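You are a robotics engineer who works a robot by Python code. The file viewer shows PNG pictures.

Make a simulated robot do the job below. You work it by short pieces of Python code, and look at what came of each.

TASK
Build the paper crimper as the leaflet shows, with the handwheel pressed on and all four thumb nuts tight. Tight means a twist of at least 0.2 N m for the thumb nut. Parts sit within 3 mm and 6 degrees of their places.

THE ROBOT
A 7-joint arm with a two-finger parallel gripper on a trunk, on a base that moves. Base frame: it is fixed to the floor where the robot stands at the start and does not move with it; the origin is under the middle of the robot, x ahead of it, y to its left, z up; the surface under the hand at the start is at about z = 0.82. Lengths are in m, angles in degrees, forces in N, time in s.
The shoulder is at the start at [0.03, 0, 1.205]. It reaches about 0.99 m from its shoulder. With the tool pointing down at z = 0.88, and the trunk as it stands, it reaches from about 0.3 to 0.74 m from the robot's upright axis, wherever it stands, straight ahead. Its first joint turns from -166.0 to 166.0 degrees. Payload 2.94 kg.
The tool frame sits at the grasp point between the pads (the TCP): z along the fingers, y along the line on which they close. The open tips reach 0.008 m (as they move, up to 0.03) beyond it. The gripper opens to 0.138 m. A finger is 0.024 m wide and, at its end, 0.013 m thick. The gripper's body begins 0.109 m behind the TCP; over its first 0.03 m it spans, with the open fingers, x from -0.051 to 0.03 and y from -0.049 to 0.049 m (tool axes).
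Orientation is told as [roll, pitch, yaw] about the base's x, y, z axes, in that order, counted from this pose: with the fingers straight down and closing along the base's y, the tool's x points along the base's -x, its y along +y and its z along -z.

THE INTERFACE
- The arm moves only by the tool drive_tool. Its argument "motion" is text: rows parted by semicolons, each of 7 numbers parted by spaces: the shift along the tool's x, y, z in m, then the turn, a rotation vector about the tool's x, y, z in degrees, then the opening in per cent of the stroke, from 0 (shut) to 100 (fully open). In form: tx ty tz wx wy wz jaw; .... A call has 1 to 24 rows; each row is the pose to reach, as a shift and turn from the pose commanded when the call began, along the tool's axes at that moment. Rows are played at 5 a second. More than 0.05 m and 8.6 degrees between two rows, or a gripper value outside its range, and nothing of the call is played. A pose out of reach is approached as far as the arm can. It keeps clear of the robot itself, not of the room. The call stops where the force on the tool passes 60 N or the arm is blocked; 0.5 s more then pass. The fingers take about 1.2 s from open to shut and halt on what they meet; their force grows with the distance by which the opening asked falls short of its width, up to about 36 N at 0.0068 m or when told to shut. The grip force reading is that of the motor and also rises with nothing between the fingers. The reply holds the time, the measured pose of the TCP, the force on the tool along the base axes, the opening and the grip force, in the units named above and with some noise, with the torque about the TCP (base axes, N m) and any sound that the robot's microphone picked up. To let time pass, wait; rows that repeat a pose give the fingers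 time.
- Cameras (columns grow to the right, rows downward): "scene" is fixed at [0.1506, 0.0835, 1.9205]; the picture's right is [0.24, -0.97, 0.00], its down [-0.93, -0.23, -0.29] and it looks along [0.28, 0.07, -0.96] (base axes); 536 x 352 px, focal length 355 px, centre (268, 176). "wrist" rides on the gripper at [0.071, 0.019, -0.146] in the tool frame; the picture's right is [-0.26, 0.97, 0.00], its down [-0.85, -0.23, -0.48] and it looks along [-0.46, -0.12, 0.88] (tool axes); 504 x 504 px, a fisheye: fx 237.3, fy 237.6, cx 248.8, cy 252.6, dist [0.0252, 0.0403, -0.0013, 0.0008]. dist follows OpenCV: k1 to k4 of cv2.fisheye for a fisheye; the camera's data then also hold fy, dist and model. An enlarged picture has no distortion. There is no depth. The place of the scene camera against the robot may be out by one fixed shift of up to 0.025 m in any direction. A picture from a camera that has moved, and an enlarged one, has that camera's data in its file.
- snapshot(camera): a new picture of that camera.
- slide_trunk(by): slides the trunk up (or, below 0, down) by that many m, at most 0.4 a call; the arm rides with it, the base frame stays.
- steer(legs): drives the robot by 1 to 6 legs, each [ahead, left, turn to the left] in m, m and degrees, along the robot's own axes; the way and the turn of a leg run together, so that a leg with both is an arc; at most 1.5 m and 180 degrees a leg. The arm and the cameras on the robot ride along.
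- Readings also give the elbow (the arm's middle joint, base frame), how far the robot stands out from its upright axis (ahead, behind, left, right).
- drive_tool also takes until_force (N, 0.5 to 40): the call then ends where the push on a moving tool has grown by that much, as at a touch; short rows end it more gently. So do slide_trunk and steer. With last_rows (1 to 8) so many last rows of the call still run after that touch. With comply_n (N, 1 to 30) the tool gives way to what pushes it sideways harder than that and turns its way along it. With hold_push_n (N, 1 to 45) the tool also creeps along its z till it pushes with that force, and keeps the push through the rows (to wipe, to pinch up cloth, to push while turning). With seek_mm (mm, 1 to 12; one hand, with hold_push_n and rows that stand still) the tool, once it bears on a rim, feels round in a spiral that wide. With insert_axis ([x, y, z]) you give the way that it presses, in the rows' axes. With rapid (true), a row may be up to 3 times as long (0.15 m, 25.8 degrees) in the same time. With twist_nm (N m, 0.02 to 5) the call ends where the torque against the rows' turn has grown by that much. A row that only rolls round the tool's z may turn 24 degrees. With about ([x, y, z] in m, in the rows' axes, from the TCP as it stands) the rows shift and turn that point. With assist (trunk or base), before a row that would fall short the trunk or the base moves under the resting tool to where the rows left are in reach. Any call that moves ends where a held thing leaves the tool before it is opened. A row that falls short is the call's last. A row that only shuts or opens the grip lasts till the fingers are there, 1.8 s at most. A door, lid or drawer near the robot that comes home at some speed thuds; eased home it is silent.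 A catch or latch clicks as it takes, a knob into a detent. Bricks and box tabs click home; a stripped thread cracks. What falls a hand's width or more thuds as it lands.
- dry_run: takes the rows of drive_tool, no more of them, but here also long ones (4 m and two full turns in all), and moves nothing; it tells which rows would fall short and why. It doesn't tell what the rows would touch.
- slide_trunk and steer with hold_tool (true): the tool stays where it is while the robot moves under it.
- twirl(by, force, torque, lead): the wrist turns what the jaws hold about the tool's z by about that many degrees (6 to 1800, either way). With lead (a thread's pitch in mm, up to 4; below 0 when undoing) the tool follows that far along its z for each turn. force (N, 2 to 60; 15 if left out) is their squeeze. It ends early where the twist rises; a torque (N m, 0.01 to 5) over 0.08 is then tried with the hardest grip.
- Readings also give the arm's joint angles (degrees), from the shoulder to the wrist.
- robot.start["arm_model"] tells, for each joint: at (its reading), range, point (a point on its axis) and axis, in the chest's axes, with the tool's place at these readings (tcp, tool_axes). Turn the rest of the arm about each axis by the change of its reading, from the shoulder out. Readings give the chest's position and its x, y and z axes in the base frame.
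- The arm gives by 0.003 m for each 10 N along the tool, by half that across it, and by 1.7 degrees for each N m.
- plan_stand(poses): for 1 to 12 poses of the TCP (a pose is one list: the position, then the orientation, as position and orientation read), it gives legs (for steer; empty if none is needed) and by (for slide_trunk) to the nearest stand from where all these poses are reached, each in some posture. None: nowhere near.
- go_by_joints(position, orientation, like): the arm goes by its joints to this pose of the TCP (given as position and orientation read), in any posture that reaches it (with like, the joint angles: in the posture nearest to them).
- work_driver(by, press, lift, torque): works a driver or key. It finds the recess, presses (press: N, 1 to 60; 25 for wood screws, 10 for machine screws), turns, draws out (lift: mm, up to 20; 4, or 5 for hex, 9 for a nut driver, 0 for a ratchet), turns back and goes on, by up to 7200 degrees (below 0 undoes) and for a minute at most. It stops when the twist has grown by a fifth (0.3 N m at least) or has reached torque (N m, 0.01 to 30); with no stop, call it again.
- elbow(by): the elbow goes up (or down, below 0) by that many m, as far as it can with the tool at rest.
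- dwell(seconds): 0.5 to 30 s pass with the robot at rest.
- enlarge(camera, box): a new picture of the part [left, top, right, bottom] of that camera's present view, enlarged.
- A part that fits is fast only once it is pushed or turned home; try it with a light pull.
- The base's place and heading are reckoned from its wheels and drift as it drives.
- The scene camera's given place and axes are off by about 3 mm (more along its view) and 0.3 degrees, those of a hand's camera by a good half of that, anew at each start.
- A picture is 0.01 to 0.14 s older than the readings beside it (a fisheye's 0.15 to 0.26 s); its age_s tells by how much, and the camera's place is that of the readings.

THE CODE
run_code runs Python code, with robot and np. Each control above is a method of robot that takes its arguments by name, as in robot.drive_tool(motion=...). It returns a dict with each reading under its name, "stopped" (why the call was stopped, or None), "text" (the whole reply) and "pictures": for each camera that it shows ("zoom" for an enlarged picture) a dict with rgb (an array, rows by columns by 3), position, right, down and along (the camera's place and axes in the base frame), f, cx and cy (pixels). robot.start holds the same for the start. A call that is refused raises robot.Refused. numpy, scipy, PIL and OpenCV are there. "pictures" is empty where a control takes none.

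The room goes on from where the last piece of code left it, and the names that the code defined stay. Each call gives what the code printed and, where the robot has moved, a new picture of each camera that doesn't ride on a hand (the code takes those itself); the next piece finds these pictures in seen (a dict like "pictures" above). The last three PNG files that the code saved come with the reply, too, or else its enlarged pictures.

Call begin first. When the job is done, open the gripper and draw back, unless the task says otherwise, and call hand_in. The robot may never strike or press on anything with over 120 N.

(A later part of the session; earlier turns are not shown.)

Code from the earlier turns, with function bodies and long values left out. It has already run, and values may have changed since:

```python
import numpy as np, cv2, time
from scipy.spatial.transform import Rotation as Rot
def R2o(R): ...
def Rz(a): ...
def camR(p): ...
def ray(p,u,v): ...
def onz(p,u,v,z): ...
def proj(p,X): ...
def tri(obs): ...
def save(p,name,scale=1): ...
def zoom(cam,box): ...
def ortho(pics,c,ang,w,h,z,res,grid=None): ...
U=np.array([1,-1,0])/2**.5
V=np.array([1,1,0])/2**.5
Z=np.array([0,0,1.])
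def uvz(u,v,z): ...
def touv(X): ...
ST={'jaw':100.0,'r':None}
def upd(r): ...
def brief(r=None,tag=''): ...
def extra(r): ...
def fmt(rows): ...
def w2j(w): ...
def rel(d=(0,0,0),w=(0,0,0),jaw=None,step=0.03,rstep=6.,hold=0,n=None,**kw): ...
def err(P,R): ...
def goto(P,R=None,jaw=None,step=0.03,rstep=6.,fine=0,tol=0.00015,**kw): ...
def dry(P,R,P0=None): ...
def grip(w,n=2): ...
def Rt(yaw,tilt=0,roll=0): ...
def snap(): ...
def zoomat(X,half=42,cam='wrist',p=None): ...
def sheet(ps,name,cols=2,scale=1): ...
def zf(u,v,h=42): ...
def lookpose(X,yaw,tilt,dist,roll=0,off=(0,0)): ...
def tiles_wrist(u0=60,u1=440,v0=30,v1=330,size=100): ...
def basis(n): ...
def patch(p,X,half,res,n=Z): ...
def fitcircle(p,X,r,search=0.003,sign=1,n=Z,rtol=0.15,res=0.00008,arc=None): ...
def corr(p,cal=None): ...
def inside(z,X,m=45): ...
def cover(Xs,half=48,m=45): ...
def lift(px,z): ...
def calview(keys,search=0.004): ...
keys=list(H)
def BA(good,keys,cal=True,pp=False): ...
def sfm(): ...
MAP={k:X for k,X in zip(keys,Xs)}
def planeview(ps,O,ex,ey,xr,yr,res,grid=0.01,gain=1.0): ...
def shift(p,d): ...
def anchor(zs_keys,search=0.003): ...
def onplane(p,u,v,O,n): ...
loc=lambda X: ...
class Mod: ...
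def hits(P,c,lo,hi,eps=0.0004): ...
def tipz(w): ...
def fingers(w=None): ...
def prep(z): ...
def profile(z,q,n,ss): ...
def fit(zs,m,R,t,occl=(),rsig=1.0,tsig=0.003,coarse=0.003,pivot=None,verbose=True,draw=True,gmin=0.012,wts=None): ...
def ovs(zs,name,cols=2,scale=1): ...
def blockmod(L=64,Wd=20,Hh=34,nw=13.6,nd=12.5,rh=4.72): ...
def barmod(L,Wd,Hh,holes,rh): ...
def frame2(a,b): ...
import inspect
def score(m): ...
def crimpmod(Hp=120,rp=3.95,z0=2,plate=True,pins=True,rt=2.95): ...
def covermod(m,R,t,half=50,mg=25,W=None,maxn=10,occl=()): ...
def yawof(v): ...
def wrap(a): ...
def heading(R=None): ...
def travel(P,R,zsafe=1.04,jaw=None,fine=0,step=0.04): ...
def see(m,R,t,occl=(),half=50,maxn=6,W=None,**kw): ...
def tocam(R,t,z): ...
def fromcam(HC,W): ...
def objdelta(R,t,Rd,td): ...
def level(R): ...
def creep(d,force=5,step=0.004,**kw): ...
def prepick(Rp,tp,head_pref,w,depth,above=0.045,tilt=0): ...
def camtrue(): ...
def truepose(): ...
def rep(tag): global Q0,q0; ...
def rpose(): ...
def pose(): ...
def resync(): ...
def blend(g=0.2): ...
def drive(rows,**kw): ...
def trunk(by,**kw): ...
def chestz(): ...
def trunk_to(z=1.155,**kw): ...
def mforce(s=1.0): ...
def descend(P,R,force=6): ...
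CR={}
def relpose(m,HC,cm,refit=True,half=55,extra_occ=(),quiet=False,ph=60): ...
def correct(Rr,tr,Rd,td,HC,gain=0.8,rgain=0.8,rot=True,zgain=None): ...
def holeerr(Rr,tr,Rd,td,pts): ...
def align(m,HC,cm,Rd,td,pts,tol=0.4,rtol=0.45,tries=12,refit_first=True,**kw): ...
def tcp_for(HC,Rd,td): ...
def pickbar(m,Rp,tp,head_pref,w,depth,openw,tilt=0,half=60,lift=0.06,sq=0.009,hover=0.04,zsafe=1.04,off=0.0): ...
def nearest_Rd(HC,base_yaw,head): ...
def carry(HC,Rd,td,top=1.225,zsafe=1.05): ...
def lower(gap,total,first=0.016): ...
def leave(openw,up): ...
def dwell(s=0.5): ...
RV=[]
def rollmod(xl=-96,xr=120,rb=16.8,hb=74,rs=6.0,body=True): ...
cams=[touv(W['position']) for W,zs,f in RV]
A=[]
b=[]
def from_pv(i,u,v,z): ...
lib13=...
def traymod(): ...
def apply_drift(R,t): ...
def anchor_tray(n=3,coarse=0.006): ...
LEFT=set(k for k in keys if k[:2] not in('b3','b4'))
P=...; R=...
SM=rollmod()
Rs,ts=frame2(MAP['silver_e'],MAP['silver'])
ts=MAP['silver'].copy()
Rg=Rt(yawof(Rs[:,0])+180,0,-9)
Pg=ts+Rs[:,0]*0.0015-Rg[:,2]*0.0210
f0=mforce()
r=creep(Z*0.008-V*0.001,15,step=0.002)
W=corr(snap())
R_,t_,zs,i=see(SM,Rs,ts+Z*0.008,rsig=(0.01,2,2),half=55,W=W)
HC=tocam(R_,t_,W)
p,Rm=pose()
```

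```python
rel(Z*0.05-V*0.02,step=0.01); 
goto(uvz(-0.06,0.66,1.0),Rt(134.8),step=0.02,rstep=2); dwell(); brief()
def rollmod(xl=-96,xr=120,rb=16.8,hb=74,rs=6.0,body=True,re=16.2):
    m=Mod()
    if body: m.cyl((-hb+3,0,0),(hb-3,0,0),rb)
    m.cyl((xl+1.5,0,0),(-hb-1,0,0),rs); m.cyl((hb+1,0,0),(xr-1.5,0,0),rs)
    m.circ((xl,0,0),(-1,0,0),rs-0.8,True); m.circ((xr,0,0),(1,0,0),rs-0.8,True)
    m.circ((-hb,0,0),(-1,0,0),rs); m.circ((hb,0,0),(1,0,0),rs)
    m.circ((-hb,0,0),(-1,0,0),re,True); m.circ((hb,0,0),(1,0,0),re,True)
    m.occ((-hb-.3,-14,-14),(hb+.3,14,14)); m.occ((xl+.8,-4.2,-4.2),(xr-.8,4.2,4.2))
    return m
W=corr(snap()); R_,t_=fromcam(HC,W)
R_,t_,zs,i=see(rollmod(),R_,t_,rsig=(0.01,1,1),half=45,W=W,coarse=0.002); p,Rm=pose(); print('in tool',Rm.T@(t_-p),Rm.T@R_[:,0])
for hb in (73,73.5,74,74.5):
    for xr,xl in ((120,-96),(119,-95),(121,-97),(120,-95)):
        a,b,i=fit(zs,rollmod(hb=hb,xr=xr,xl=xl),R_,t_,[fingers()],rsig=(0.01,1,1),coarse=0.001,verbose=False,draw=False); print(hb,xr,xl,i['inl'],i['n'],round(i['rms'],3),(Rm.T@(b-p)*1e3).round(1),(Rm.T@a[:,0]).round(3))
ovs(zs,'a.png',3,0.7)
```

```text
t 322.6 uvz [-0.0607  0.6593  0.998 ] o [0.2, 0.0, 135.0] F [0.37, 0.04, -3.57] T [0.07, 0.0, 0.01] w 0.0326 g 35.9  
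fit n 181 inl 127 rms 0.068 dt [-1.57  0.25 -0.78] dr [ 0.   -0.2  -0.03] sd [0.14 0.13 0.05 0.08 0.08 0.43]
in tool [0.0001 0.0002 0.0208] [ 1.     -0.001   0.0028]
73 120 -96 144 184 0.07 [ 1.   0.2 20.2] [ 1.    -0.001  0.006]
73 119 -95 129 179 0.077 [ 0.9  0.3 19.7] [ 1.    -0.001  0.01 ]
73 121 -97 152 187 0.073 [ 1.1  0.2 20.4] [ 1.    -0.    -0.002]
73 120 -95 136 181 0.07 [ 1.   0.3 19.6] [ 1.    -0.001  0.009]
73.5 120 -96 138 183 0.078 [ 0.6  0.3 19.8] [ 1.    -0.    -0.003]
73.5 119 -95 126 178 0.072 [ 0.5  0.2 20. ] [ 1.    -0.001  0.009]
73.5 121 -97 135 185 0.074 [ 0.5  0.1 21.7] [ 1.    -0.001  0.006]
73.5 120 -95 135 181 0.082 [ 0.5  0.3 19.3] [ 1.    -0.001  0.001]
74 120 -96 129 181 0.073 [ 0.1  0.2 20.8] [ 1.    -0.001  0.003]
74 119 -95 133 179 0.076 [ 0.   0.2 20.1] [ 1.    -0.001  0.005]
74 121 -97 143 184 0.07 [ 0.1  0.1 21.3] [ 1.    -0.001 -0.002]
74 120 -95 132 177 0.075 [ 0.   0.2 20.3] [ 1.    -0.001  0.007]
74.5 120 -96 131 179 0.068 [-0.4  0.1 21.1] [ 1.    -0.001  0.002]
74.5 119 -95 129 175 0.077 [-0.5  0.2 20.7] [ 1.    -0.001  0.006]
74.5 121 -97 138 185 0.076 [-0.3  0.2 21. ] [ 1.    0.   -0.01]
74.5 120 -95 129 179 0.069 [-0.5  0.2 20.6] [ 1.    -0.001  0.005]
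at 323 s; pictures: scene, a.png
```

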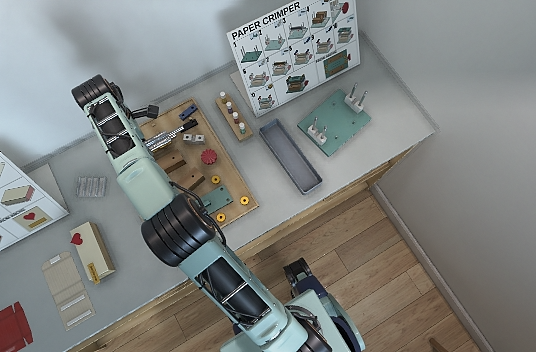

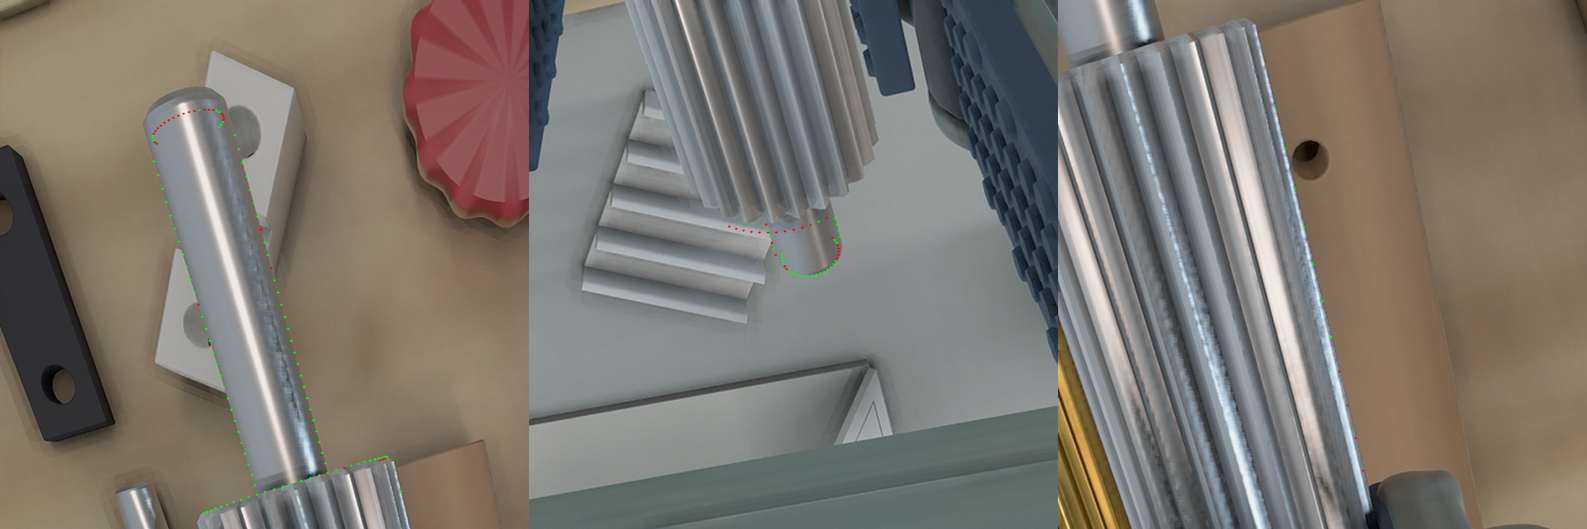

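```python
im=planeview(zs,t_,R_[:,0],-R_[:,1],(-0.105,0.13),(-0.025,0.025),0.000135,grid=0.005,gain=1.2)
im2=planeview(zs,t_+Z*0.016,R_[:,0],-R_[:,1],(-0.105,0.13),(-0.025,0.025),0.000135,grid=0.005,gain=1.2)
Rs_,ts_=Rz(-45.25),uvz(-0.0695,0.7778,0.8455)
im3=planeview(RV[1][1],ts_,Rs_[:,0],-Rs_[:,1],(-0.105,0.13),(-0.025,0.025),0.000135,grid=0.005,gain=1.2)
im4=planeview(RV[2][1],ts_,Rs_[:,0],-Rs_[:,1],(-0.105,0.13),(-0.025,0.025),0.000135,grid=0.005,gain=1.2)
sheet([im,im2,im3,im4],'a.png',1)
```

```text
at 323 s; pictures: a.png
```

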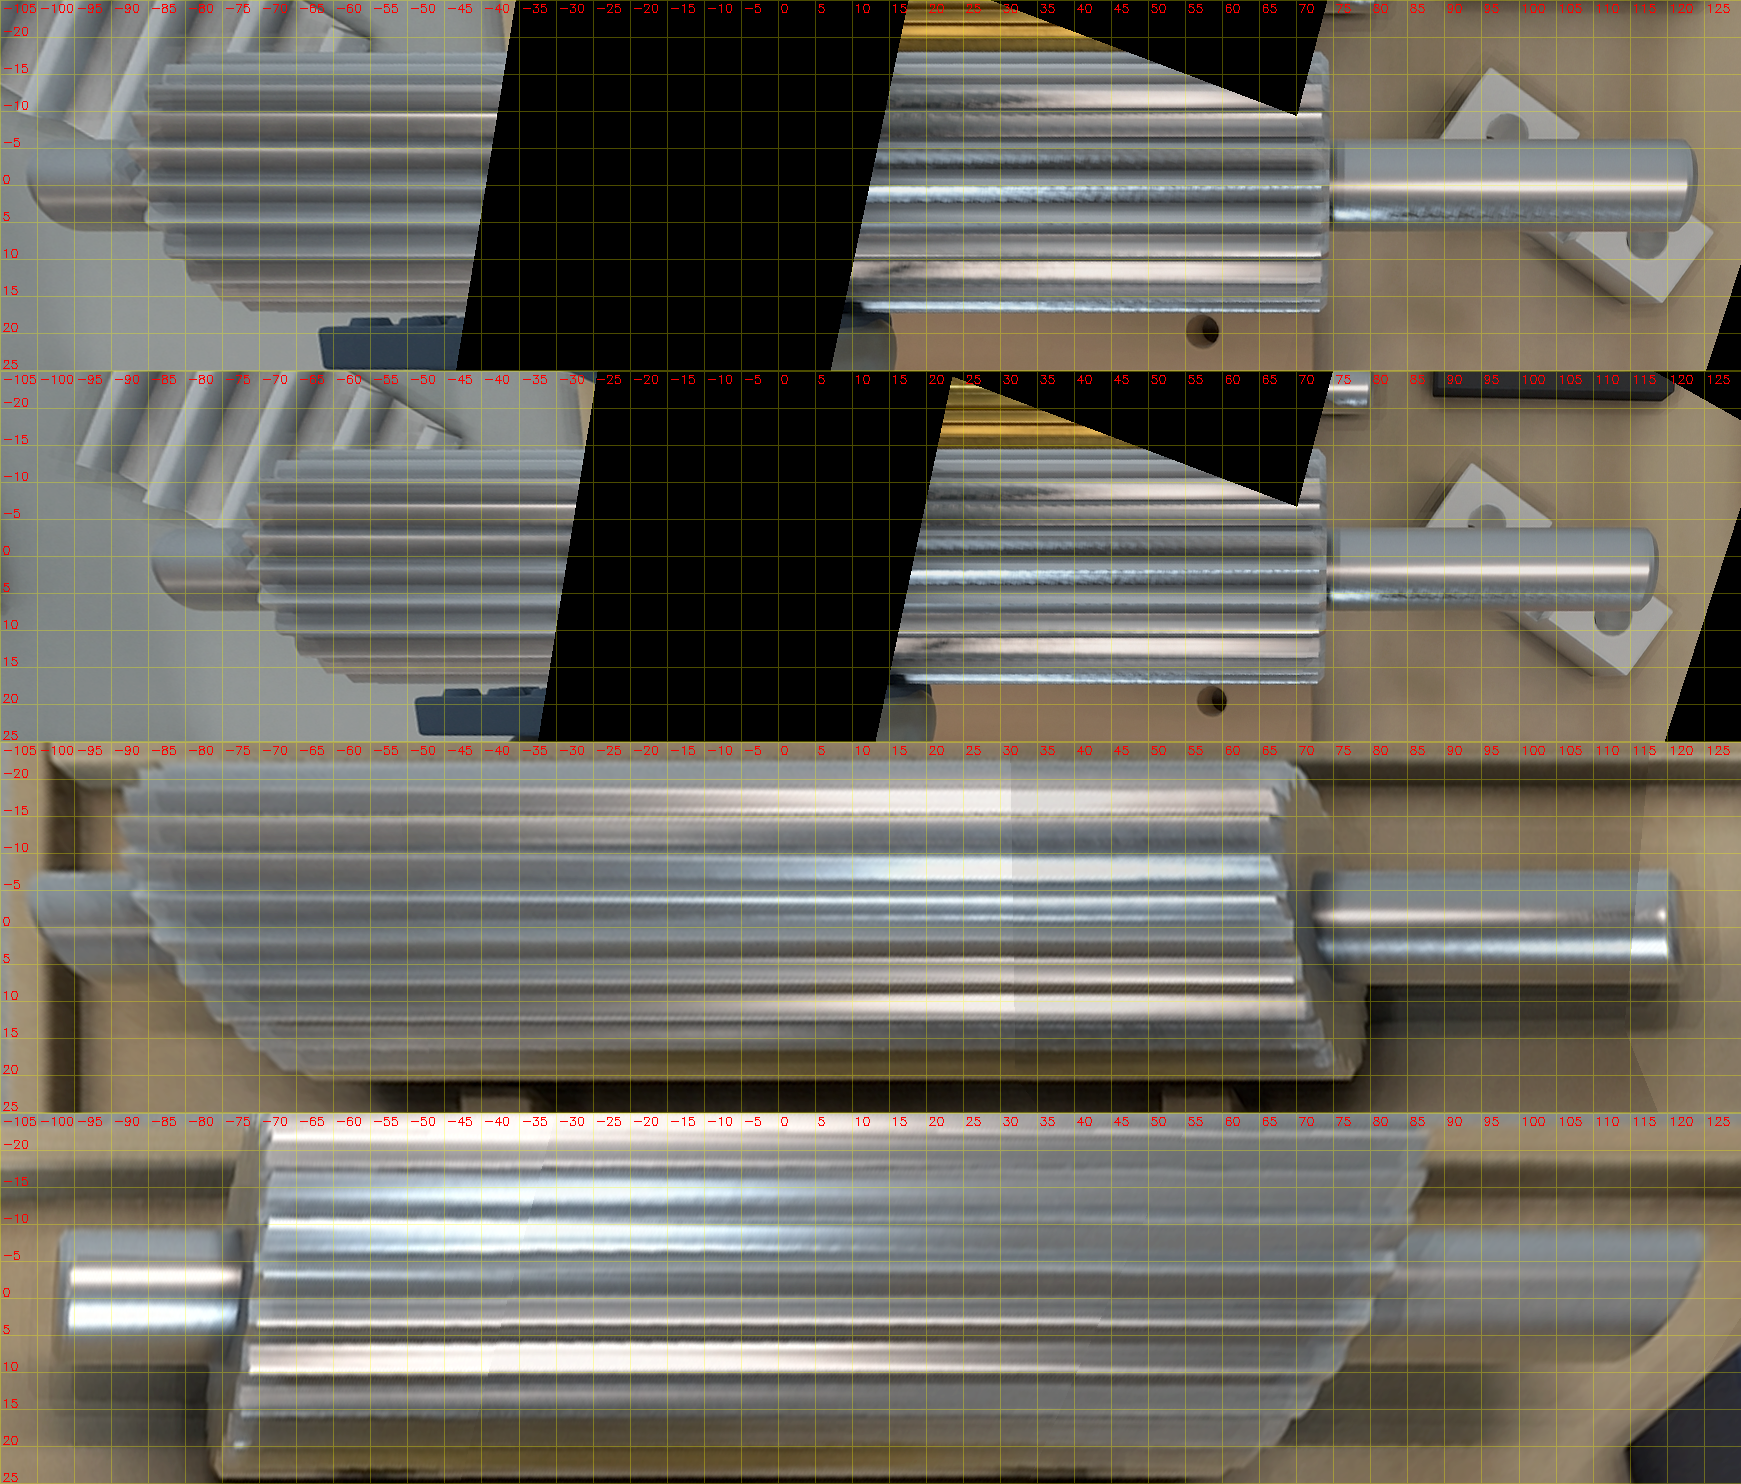

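```python
src=inspect.getsource(rollmod) if False else None
lib14=r'''
def rollmod(xl=-97,xr=122,rb=16.9,hb=73.4,rs=6.0,body=True,re=16.0):
    m=Mod()
    if body: m.cyl((-hb+3,0,0),(hb-3,0,0),rb)
    m.cyl((xl+1.5,0,0),(-hb-1,0,0),rs); m.cyl((hb+1,0,0),(xr-1.5,0,0),rs)
    m.circ((xl,0,0),(-1,0,0),rs-0.9,True); m.circ((xr,0,0),(1,0,0),rs-0.9,True)
    m.circ((-hb,0,0),(-1,0,0),rs); m.circ((hb,0,0),(1,0,0),rs)
    m.circ((hb,0,0),(1,0,0),re,True)
    m.occ((-hb-.3,-14,-14),(hb+.3,14,14)); m.occ((xl+.8,-4.2,-4.2),(xr-.8,4.2,4.2))
    return m
def upright(R):
    x=R[:,0]; zt=-pose()[1][:,2]; y=np.cross(zt,x); y/=np.linalg.norm(y); return np.stack([x,y,np.cross(x,y)],1)
def crimp_now(zl,zr,pins=True,roller=False,wood=()):
    m=crimpmod(z0=(zl+2,zr+2),pins=pins)
    if zl: m.occ((-95,-32,0),(-75,32,zl))
    if zr: m.occ((75,-32,0),(95,32,zr))
    if roller: m.occ((-74,-17,10),(74,17,44 if roller==1 else 78)); m.occ((-97,-6,21),(122,6,33))
    for s in wood: m.occ((-65,s*46-20,0),(65,s*46+20,44))
    return m
'''
open('lib.py','a').write(lib14); exec(lib14)
SM=rollmod()
R_,t_,i=fit(zs,SM,upright(R_),t_+R_[:,0]*0.0008,[fingers()],rsig=(0.01,0.5,0.5),coarse=0.001); HC=tocam(R_,t_,W); print(Rm.T@(t_-p),Rm.T@R_[:,0])
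CM=crimp_now(34,34)
Rd=np.eye(3); td=np.array([0,0,0.150])
P,R=tcp_for(HC,CR['R']@Rd,CR['R']@td+CR['t']); print(touv(P),R2o(R),dry(P,R))
trunk_to(1.20)
goto(uvz(0.2,0.48,1.06),Rt(140),step=0.025,rstep=2)
goto(P+Z*0.04,R,step=0.025,rstep=2); goto(P,R,step=0.015); dwell(); brief(); print(ST['r']['joint angles'])
W=corr(snap()); R_,t_,zs,i=see(CM,CR['R'],CR['t'],occl=[(SM,*fromcam(HC,W))],rsig=(0.15,0.15,0.5),coarse=0.006,W=W)
CR['R']=level(R_); CR['t']=CR['t']+(t_-CR['t'])*[0.7,0.7,0]
ovs(zs,'a.png',3,0.7)
```

```text
fit n 188 inl 152 rms 0.069 dt [-0.2   0.03 -0.43] dr [-0.    0.05  0.01] sd [0.09 0.08 0.05 0.08 0.07 0.24]
[0.0007 0.0001 0.0212] [ 1.     -0.0011  0.0036]
[0.4997 0.4927 1.0068] [ -0.0002   0.2079 145.4948] every row is in reach
 t 331.7 uvz [0.5003 0.4926 1.0069] o [0.1, 0.4, 145.4] F [0.01, -0.2, -4.07] T [0.01, 0.03, -0.01] w 0.0326 g 35.5  
[39.1, 56.7, -12.4, 54.8, 10.7, 69.1, -150.7]
fit n 203 inl 188 rms 0.074 dt [-0.83 -1.2   0.87] dr [ 0.04 -0.11 -0.11] sd [0.06 0.06 0.06 0.08 0.06 0.31]
at 332 s; pictures: scene, a.png
```

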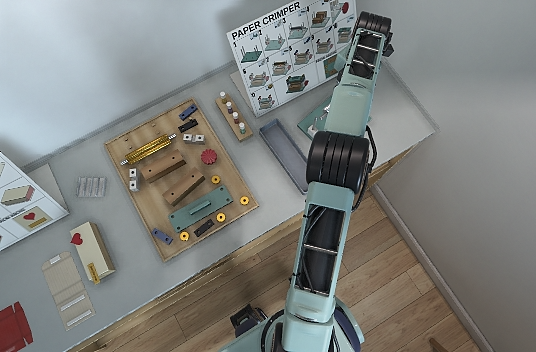

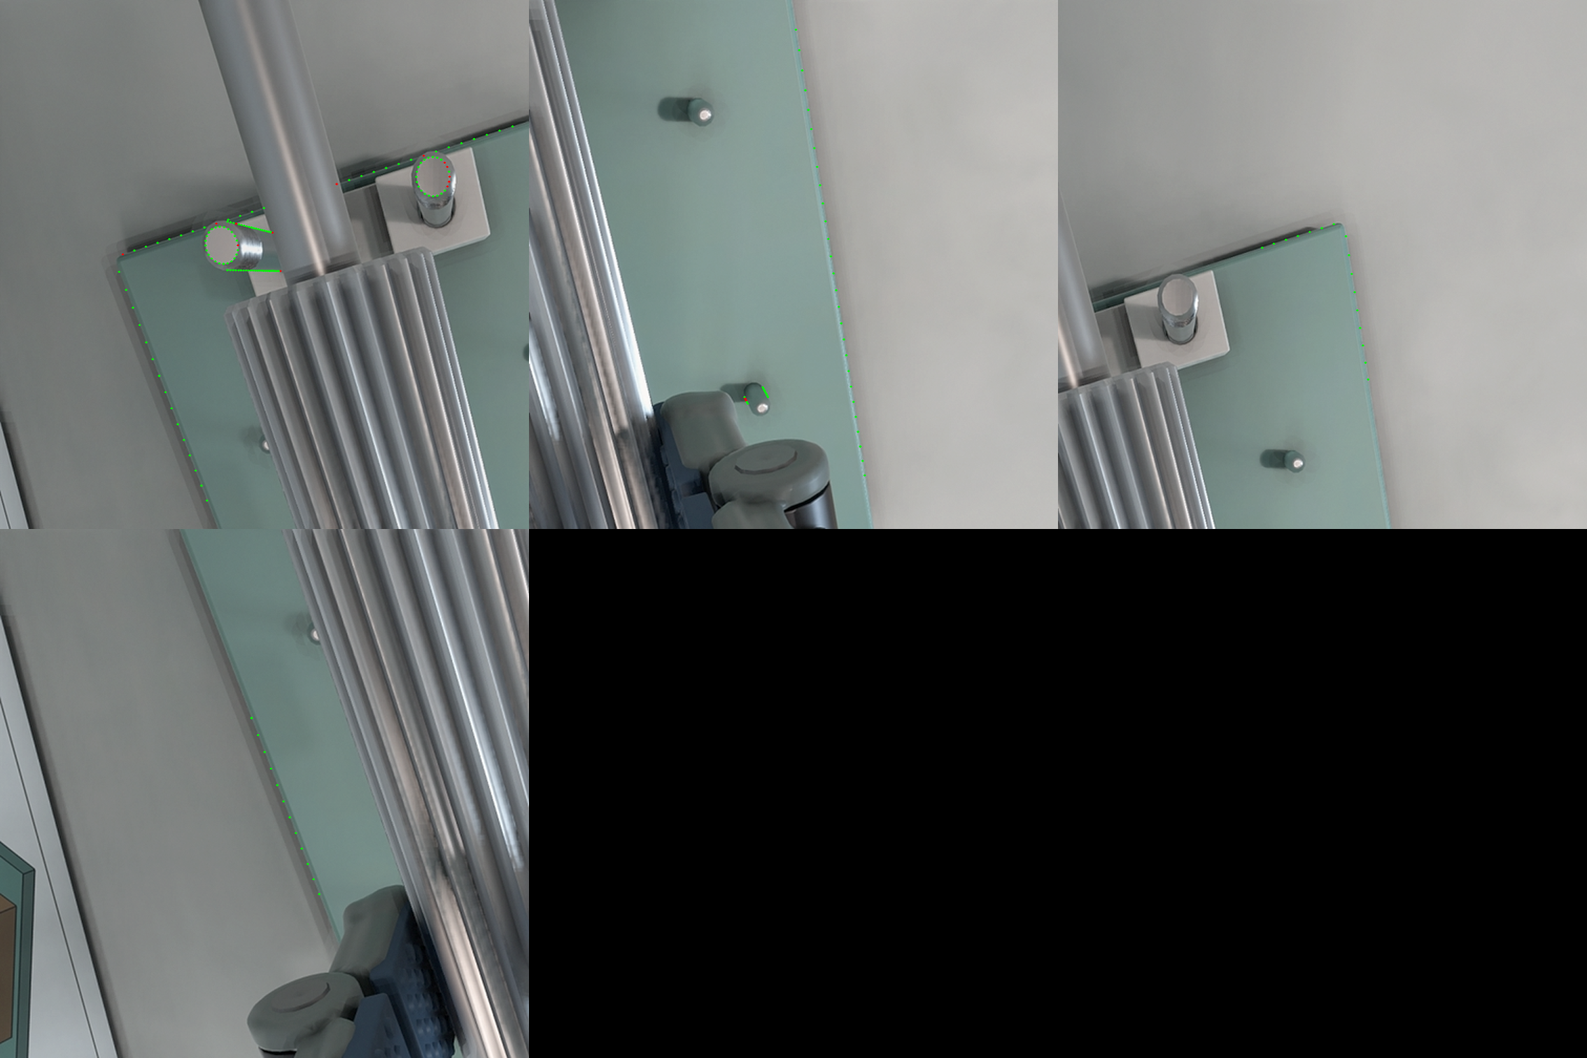

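```python
td=np.array([0,0,0.057])
P,R=tcp_for(HC,CR['R']@Rd,CR['R']@td+CR['t'])
goto(P+Z*0.09,R); r=creep(P+Z*0.003-pose()[0],5,step=0.005); brief(); assert not r['stopped']
HC,ok=align(SM,HC,CM,Rd,td,[(-0.085,0,0),(0.085,0,0)],tol=0.5,rtol=0.6,tries=14); print(ok)
ovs(CR['zs'],'a.png',3,0.7)
```

```text
t 336.5 uvz [0.4992 0.4936 0.9141] o [0.1, 0.3, 145.9] F [-0.5, -0.1, -4.0] T [0.0, -0.02, -0.01] w 0.0326 g 35.9  joints allow a turn about the tool's z of: [340.0, -40.0]
fit n 200 inl 161 rms 0.077 dt [-0.01 -0.05  0.07] dr [-0.    0.05 -0.02] sd [0.42 0.3  0.05 0.09 0.07 0.25]
fit n 279 inl 219 rms 0.081 dt [-1.48 -0.37 -0.25] dr [ 0.01 -0.03  0.1 ] sd [0.06 0.07 0.04 0.08 0.05 0.23]
0 err [0.38 1.62 1.64] max 2.18 rot [0.04 0.08 0.36] inl 219 / 279 base dt [-1.5 -0.4 -0.2]
1 err [ 0.73  0.48 -0.64] max 1.01 rot [ 0.04  0.16 -0.16] inl 222 / 274 base dt [-1.3  0.   1.1]
2 err [ 0.17  1.3  -0.09] max 1.53 rot [ 0.05  0.13 -0.14] inl 228 / 277 base dt [-1.8 -0.1  0.9]
3 err [-0.29 -0.75  0.59] max 1.00 rot [-0.01  0.13 -0.14] inl 215 / 283 base dt [-0.1  0.2  0.1]
4 err [-0.09 -0.66  0.16] max 0.86 rot [-0.01  0.11 -0.13] inl 215 / 280 base dt [-0.3  0.1  0.5]
5 err [-0.03  0.9  -0.49] max 1.07 rot [ 0.03  0.11 -0.12] inl 225 / 283 base dt [-0.1 -0.1  0.9]
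6 err [-0.56  0.24  0.2 ] max 0.71 rot [ 0.03  0.16 -0.13] inl 219 / 283 base dt [ 0.1 -0.8  0.8]
7 err [ 0.6  -0.18 -0.7 ] max 0.73 rot [ 0.03  0.14 -0.16] inl 218 / 278 base dt [-0.2 -0.4  0.8]
8 err [0.91 0.06 0.59] max 0.95 rot [ 0.02  0.14 -0.14] inl 228 / 277 base dt [0.5 0.2 0.2]
9 err [-0.39  0.14  0.02] max 0.52 rot [ 0.02  0.15 -0.14] inl 237 / 287 base dt [ 1.2 -0.5  0.2]
10 err [-0.3   0.11 -0.  ] max 0.44 rot [ 0.02  0.14 -0.14] inl 237 / 287 base dt [ 1.1 -0.4  0.2]
True
at 347 s; pictures: scene, a.png
```

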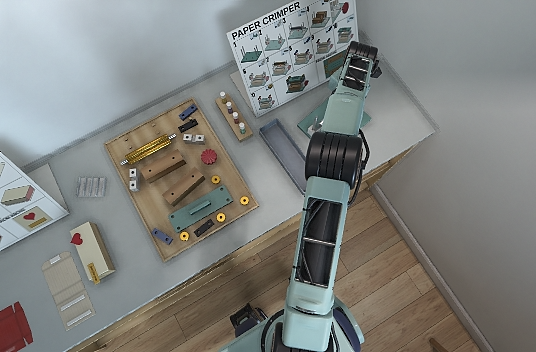

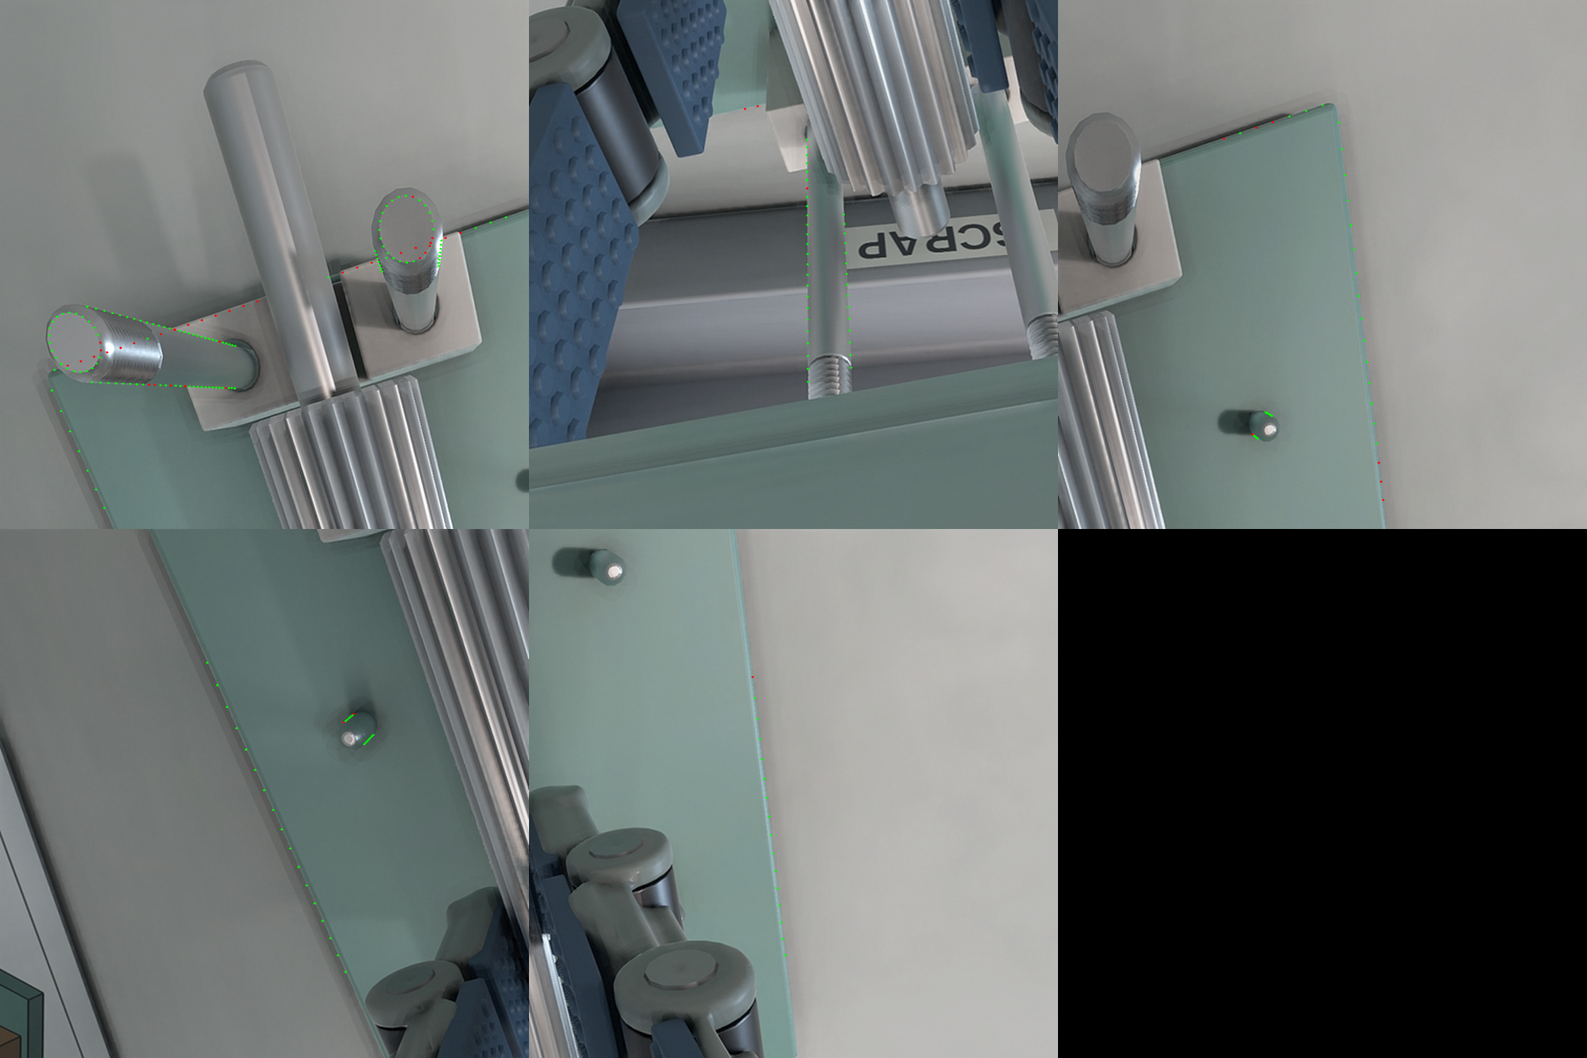

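```python
f0=mforce(); z0=chestz()
r=trunk(-0.036,until_force=4); print(round(chestz()-z0,4),mforce()-f0,r['stopped'])
Rr,tr,HC=relpose(SM,HC,CM); print(tr*1000,Rot.from_matrix(Rr).as_rotvec(degrees=True))
ovs(CR['zs'][:3],'a.png',3,0.7)
```

```text
-0.0313 [ 0.08 -0.14  1.03] the force on the tool changed by as much as was asked; the commanded pose is now the measured one
fit n 199 inl 166 rms 0.080 dt [ 0.    0.   -0.12] dr [ 0.    0.01 -0.01] sd [0.42 0.3  0.05 0.08 0.06 0.23]
fit n 276 inl 238 rms 0.085 dt [ 0.39 -0.13  0.66] dr [ 0.11 -0.04 -0.02] sd [0.06 0.06 0.04 0.07 0.05 0.22]
[-0.7561 -0.1904 26.601 ] [ 0.0769  0.3699 -0.095 ]
at 352 s; pictures: scene, a.png
```

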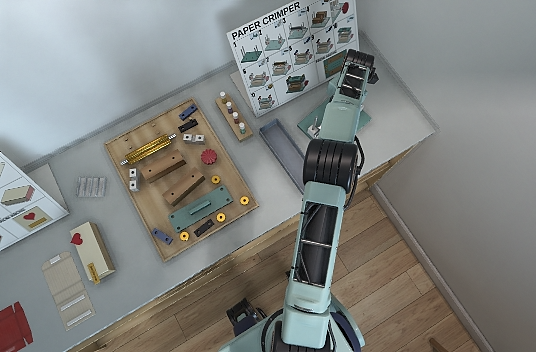

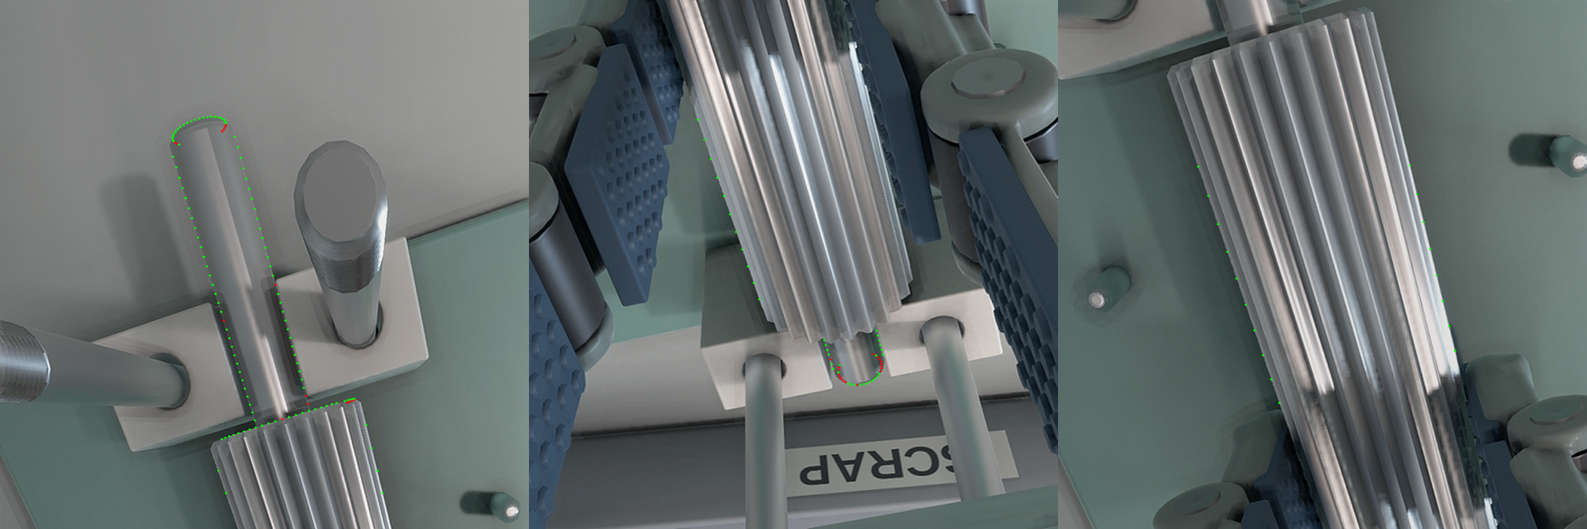

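```python
CR['t']=CR['t']+CR['R']@np.array([-0.0003,-0.0002,0.0])
grip(0.044,3); dwell(); r=creep(Z*0.03,6,step=0.004); brief(); assert not r['stopped']
goto(pose()[0]+Z*0.11); trunk_to(1.155)
WM=barmod(130,40,44,[(-40,0),(40,0)],3.58)
Rp,tp=frame2(MAP['w2b'],MAP['w2a'])
HC=pickbar(WM,Rp,tp,55,0.130,0.017,0.138,half=70,off=-0.003,zsafe=1.02,hover=0.035,sq=0.012); LEFT-={'w2a','w2b'}
save(snap(),'b.png',1.5)
```

```text
t 355.4 uvz [0.498  0.4925 0.9138] o [0.1, 0.0, 145.5] F [0.5, 0.3, 0.7] T [-0.01, 0.0, -0.01] w 0.044 g 0.1  joints allow a turn about the tool's z of: [340.0, -40.0]
fit n 288 inl 279 rms 0.074 dt [-1.73  0.09 -1.12] dr [ 0.04 -0.1   0.  ] sd [0.17 0.21 0.08 0.08 0.08 0.18]
seen off map [-1.7246 -0.2971 -1.1183]
gripped t 366.6 uvz [-0.0291  0.5508  0.8674] o [-0.1, -0.1, 57.6] F [0.32, 0.06, 0.48] T [0.09, 0.13, -0.01] w 0.1298 g 36.1  
lifted t 369.5 uvz [-0.0281  0.5499  0.9244] o [-0.1, -0.1, 57.6] F [-0.09, 0.18, -1.82] T [-0.01, 0.02, -0.03] w 0.1298 g 35.8  
fit n 250 inl 238 rms 0.069 dt [-1.2  -0.32 -4.1 ] dr [ 0.13 -0.16  0.04] sd [0.19 0.22 0.09 0.11 0.09 0.18]
in tool [ 0.0039  0.0005 -0.002 ] tilt [ 0.02 -0.2   0.  ]
at 369 s; pictures: scene, a.png, b.png
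```

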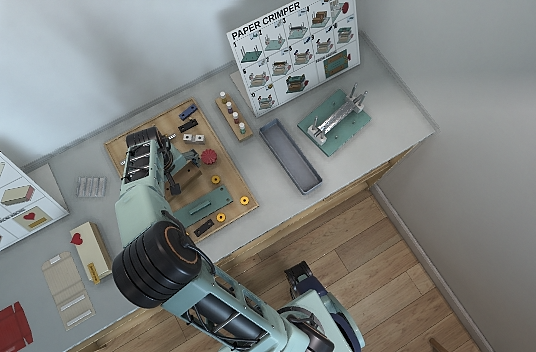

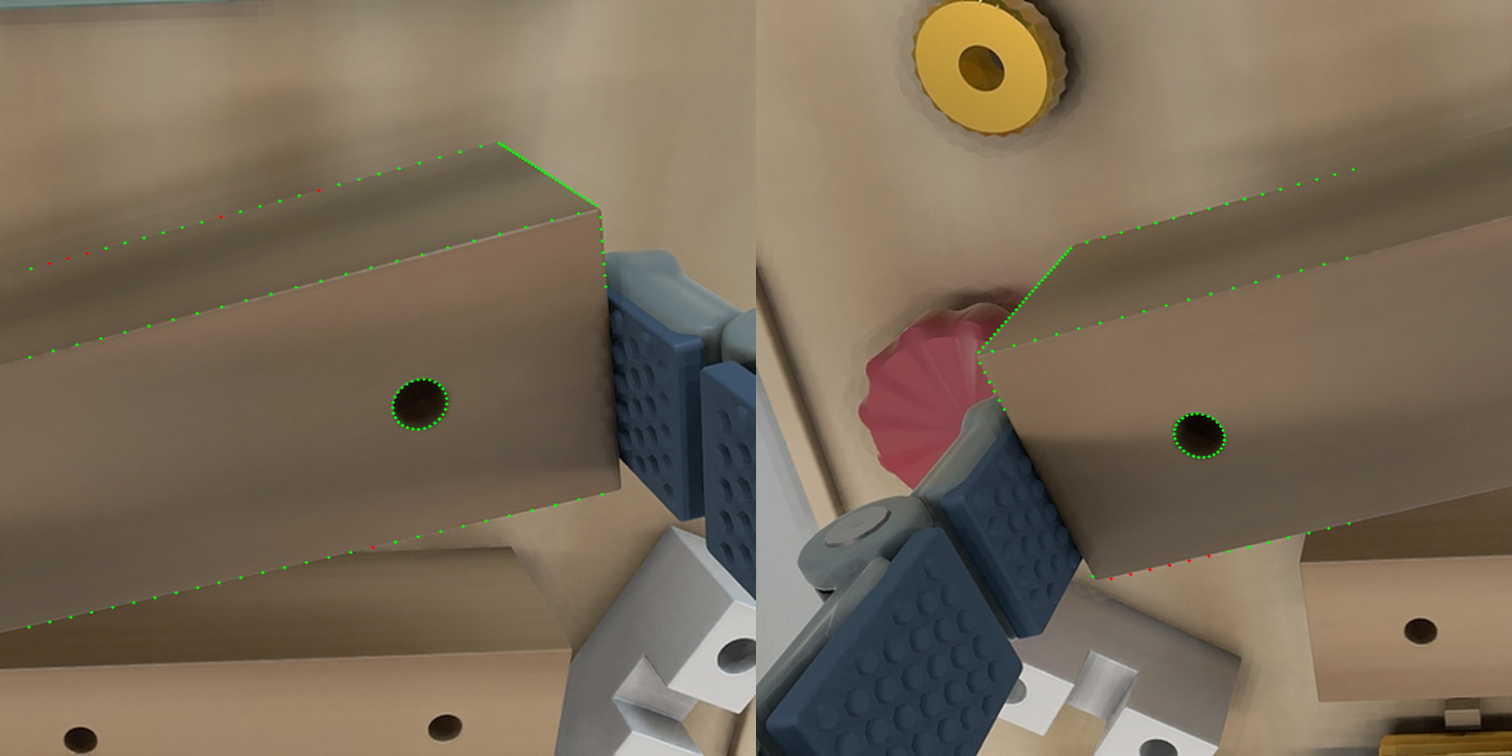

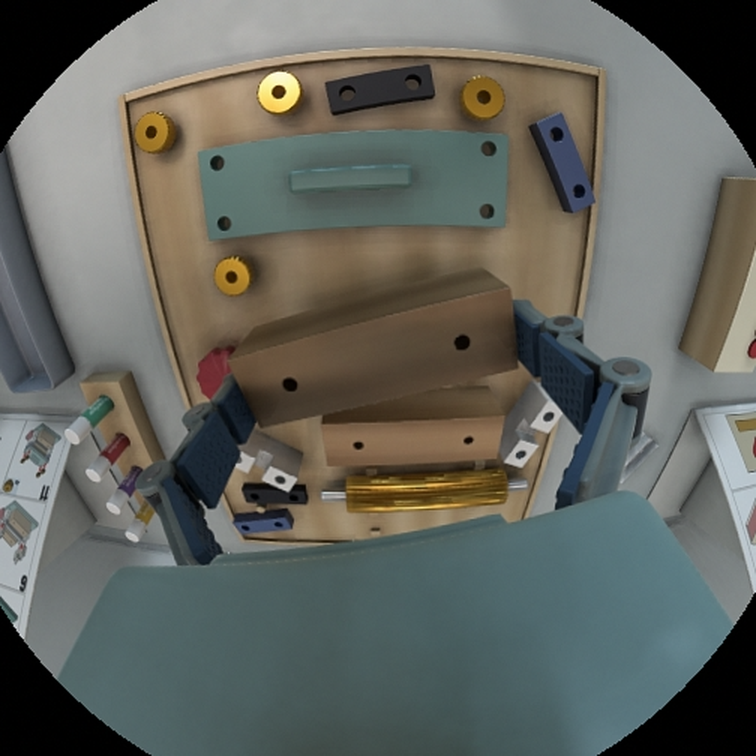

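```python
CM=crimp_now(34,34,roller=1)
Rd=nearest_Rd(HC,0,55); td=np.array([0,0.046,0.066])
carry(HC,Rd,td+[0,0,0.01],top=1.18,zsafe=1.05); print(ST['r']['joint angles'])
HC,ok=align(WM,HC,CM,Rd,td,[(-0.04,0,-0.044),(0.04,0,-0.044)],tol=0.45,tries=14,ph=70,half=55); print(ok)
ovs(CR['zs'],'a.png',3,0.7)
```

```text
goto t 374.8 uvz [0.4955 0.5382 1.0458] o [0.3, 0.1, 55.4] F [-0.4, -0.3, -1.1] T [0.01, -0.03, -0.01] w 0.1298 g 36.2  joints allow a turn about the tool's z of: [230.0, -120.0]
Traceback (most recent call last):
  File "code53", line 4, in <module>
    carry(HC,Rd,td+[0,0,0.01],top=1.18,zsafe=1.05); print(ST['r']['joint angles'])
    ~~~~~^^^^^^^^^^^^^^^^^^^^^^^^^^^^^^^^^^^^^^^^^
RuntimeError: fell short [-0.0009  0.0048  0.0042] [-0.0599 -0.1462 -0.0361]
at 375 s; pictures: scene
```

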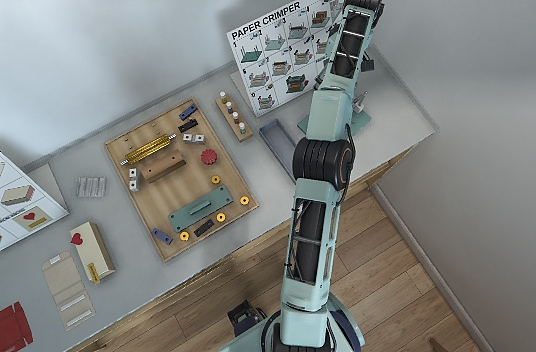

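```python
resync(); goto(uvz(0.33,0.48,1.05),Rt(55))
r=upd(robot.steer(legs=[[0,-0.16,0]])); resync(); brief(); print(r['robot x, y, heading'],touv(list(r['robot x, y, heading'][:2])+[0]))
lib15=r'''
def anchor_crimp(cm,occl=(),n=3,coarse=0.006,half=60):
    D=[]; R_,t_=CR['R'],CR['t']
    for k in range(n):
        if k: rel(U*0.003*(-1)**k)
        dwell(0.6); W=corr(snap()); oc=[(m,*fromcam(hc,W)) for m,hc in occl]
        R_,t_,zs,i=see(cm,level(R_),t_,occl=oc,rsig=(0.1,0.1,0.7),half=half,maxn=5,coarse=coarse if k==0 else 0.003,W=W)
        D.append(list(t_-CR['t'])+[wrap(yawof(R_[:,0])-yawof(CR['R'][:,0]))])
    D=np.array(D); print(D); d=D.mean(0); R=Rz(d[3]); c=CR['t'].copy(); return R,c+d[:3]*[1,1,0]-R@c,zs
'''
open('lib.py','a').write(lib15); exec(lib15)
R_,t_,zs=anchor_crimp(CM,[(WM,HC)]); ovs(zs,'a.png',3,0.7)
```

```text
t 378.5 uvz [0.4897 0.4806 1.0519] o [-0.1, 0.1, 54.9] F [0.1, 0.6, -2.4] T [-0.02, 0.01, 0.01] w 0.1298 g 35.6  
[0.1355, -0.1373, 44.4] [ 0.1929 -0.0013  0.    ]
fit n 191 inl 138 rms 0.087 dt [ 2.31 -1.78  1.09] dr [ 0.01 -0.02  0.05] sd [0.08 0.07 0.06 0.09 0.09 0.33]
fit n 199 inl 137 rms 0.073 dt [-1.17  0.28 -0.47] dr [-0.01  0.02 -0.03] sd [0.08 0.07 0.07 0.08 0.09 0.36]
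fit n 191 inl 140 rms 0.080 dt [ 0.31 -0.37 -1.14] dr [-0.    0.01 -0.03] sd [0.07 0.07 0.07 0.08 0.09 0.36]
[[ 0.0009 -0.0028  0.0011  0.0512]
 [ 0.0001 -0.0019  0.0007  0.0194]
 [ 0.0001 -0.0024 -0.0005 -0.0058]]
at 381 s; pictures: scene, a.png
```

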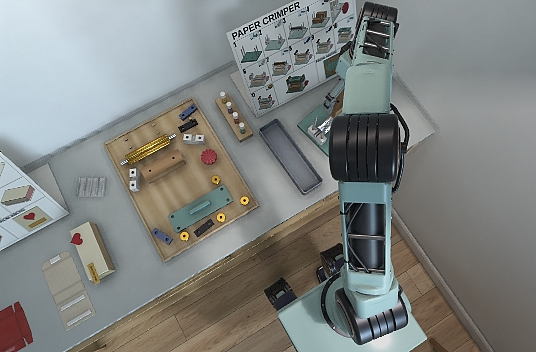

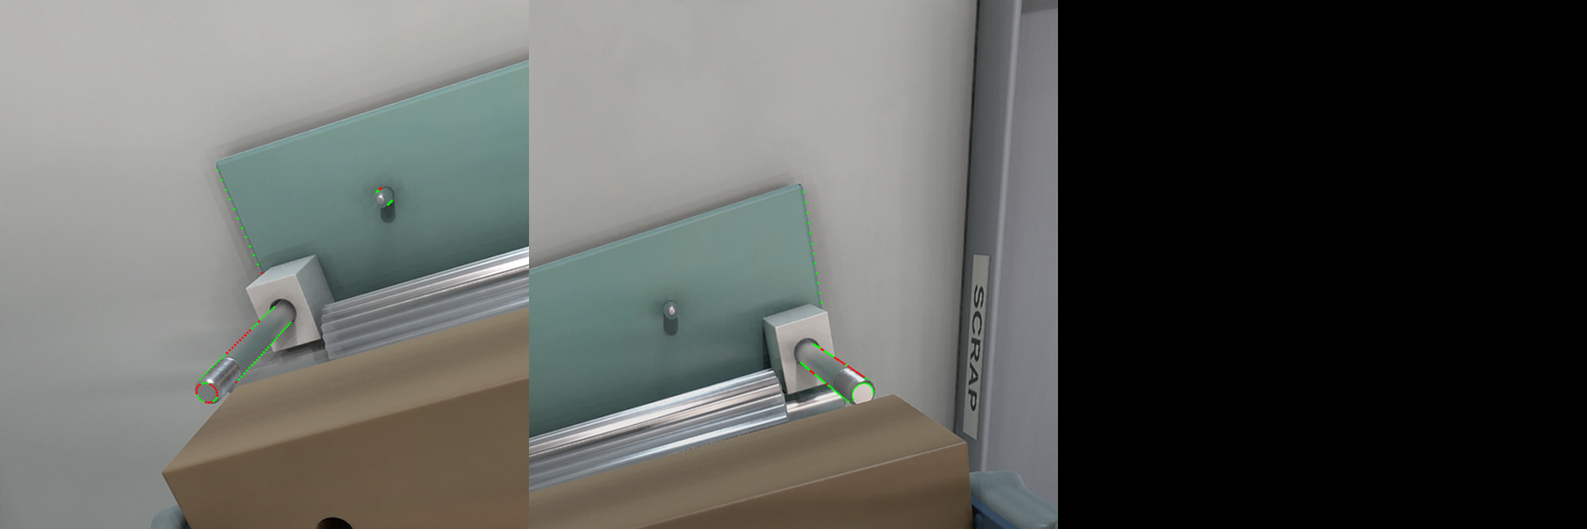

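```python
apply_drift(R_,t_)
P,R=tcp_for(HC,CR['R']@Rd,CR['R']@td+CR['t'])
goto(P+Z*0.13,R); r=creep(P+Z*0.006-pose()[0],5,step=0.006); brief(); assert not r['stopped']
HC,ok=align(WM,HC,CM,Rd,td,[(-0.04,0,-0.044),(0.04,0,-0.044)],tol=0.45,tries=14,ph=70,half=55); print(ok)
ovs(CR['zs'],'a.png',3,0.7)
```

```text
t 387.8 uvz [0.4929 0.5419 0.9037] o [0.0, 0.0, 55.3] F [-0.8, -0.4, -1.4] T [0.04, -0.01, 0.0] w 0.1298 g 35.7  joints allow a turn about the tool's z of: [250.0, -160.0]
fit n 269 inl 237 rms 0.061 dt [ 0.01  0.01 -0.21] dr [-0.02  0.11 -0.06] sd [0.17 0.19 0.09 0.13 0.09 0.16]
fit n 425 inl 362 rms 0.066 dt [-1.01  0.65  0.53] dr [ 0.05  0.02 -0.03] sd [0.06 0.08 0.02 0.07 0.05 0.09]
0 err [-0.16 -0.39  5.47] max 0.57 rot [ 0.02  0.01 -0.22] inl 362 / 425 base dt [-1.   0.7  0.5]
1 err [0.67 0.47 2.  ] max 0.91 rot [ 0.04 -0.03 -0.21] inl 364 / 423 base dt [0.8 0.5 1.2]
2 err [-0.08 -0.16  0.49] max 0.32 rot [ 0.02 -0.04 -0.21] inl 366 / 430 base dt [-0.4  1.6  0.5]
True
at 390 s; pictures: scene, a.png
```

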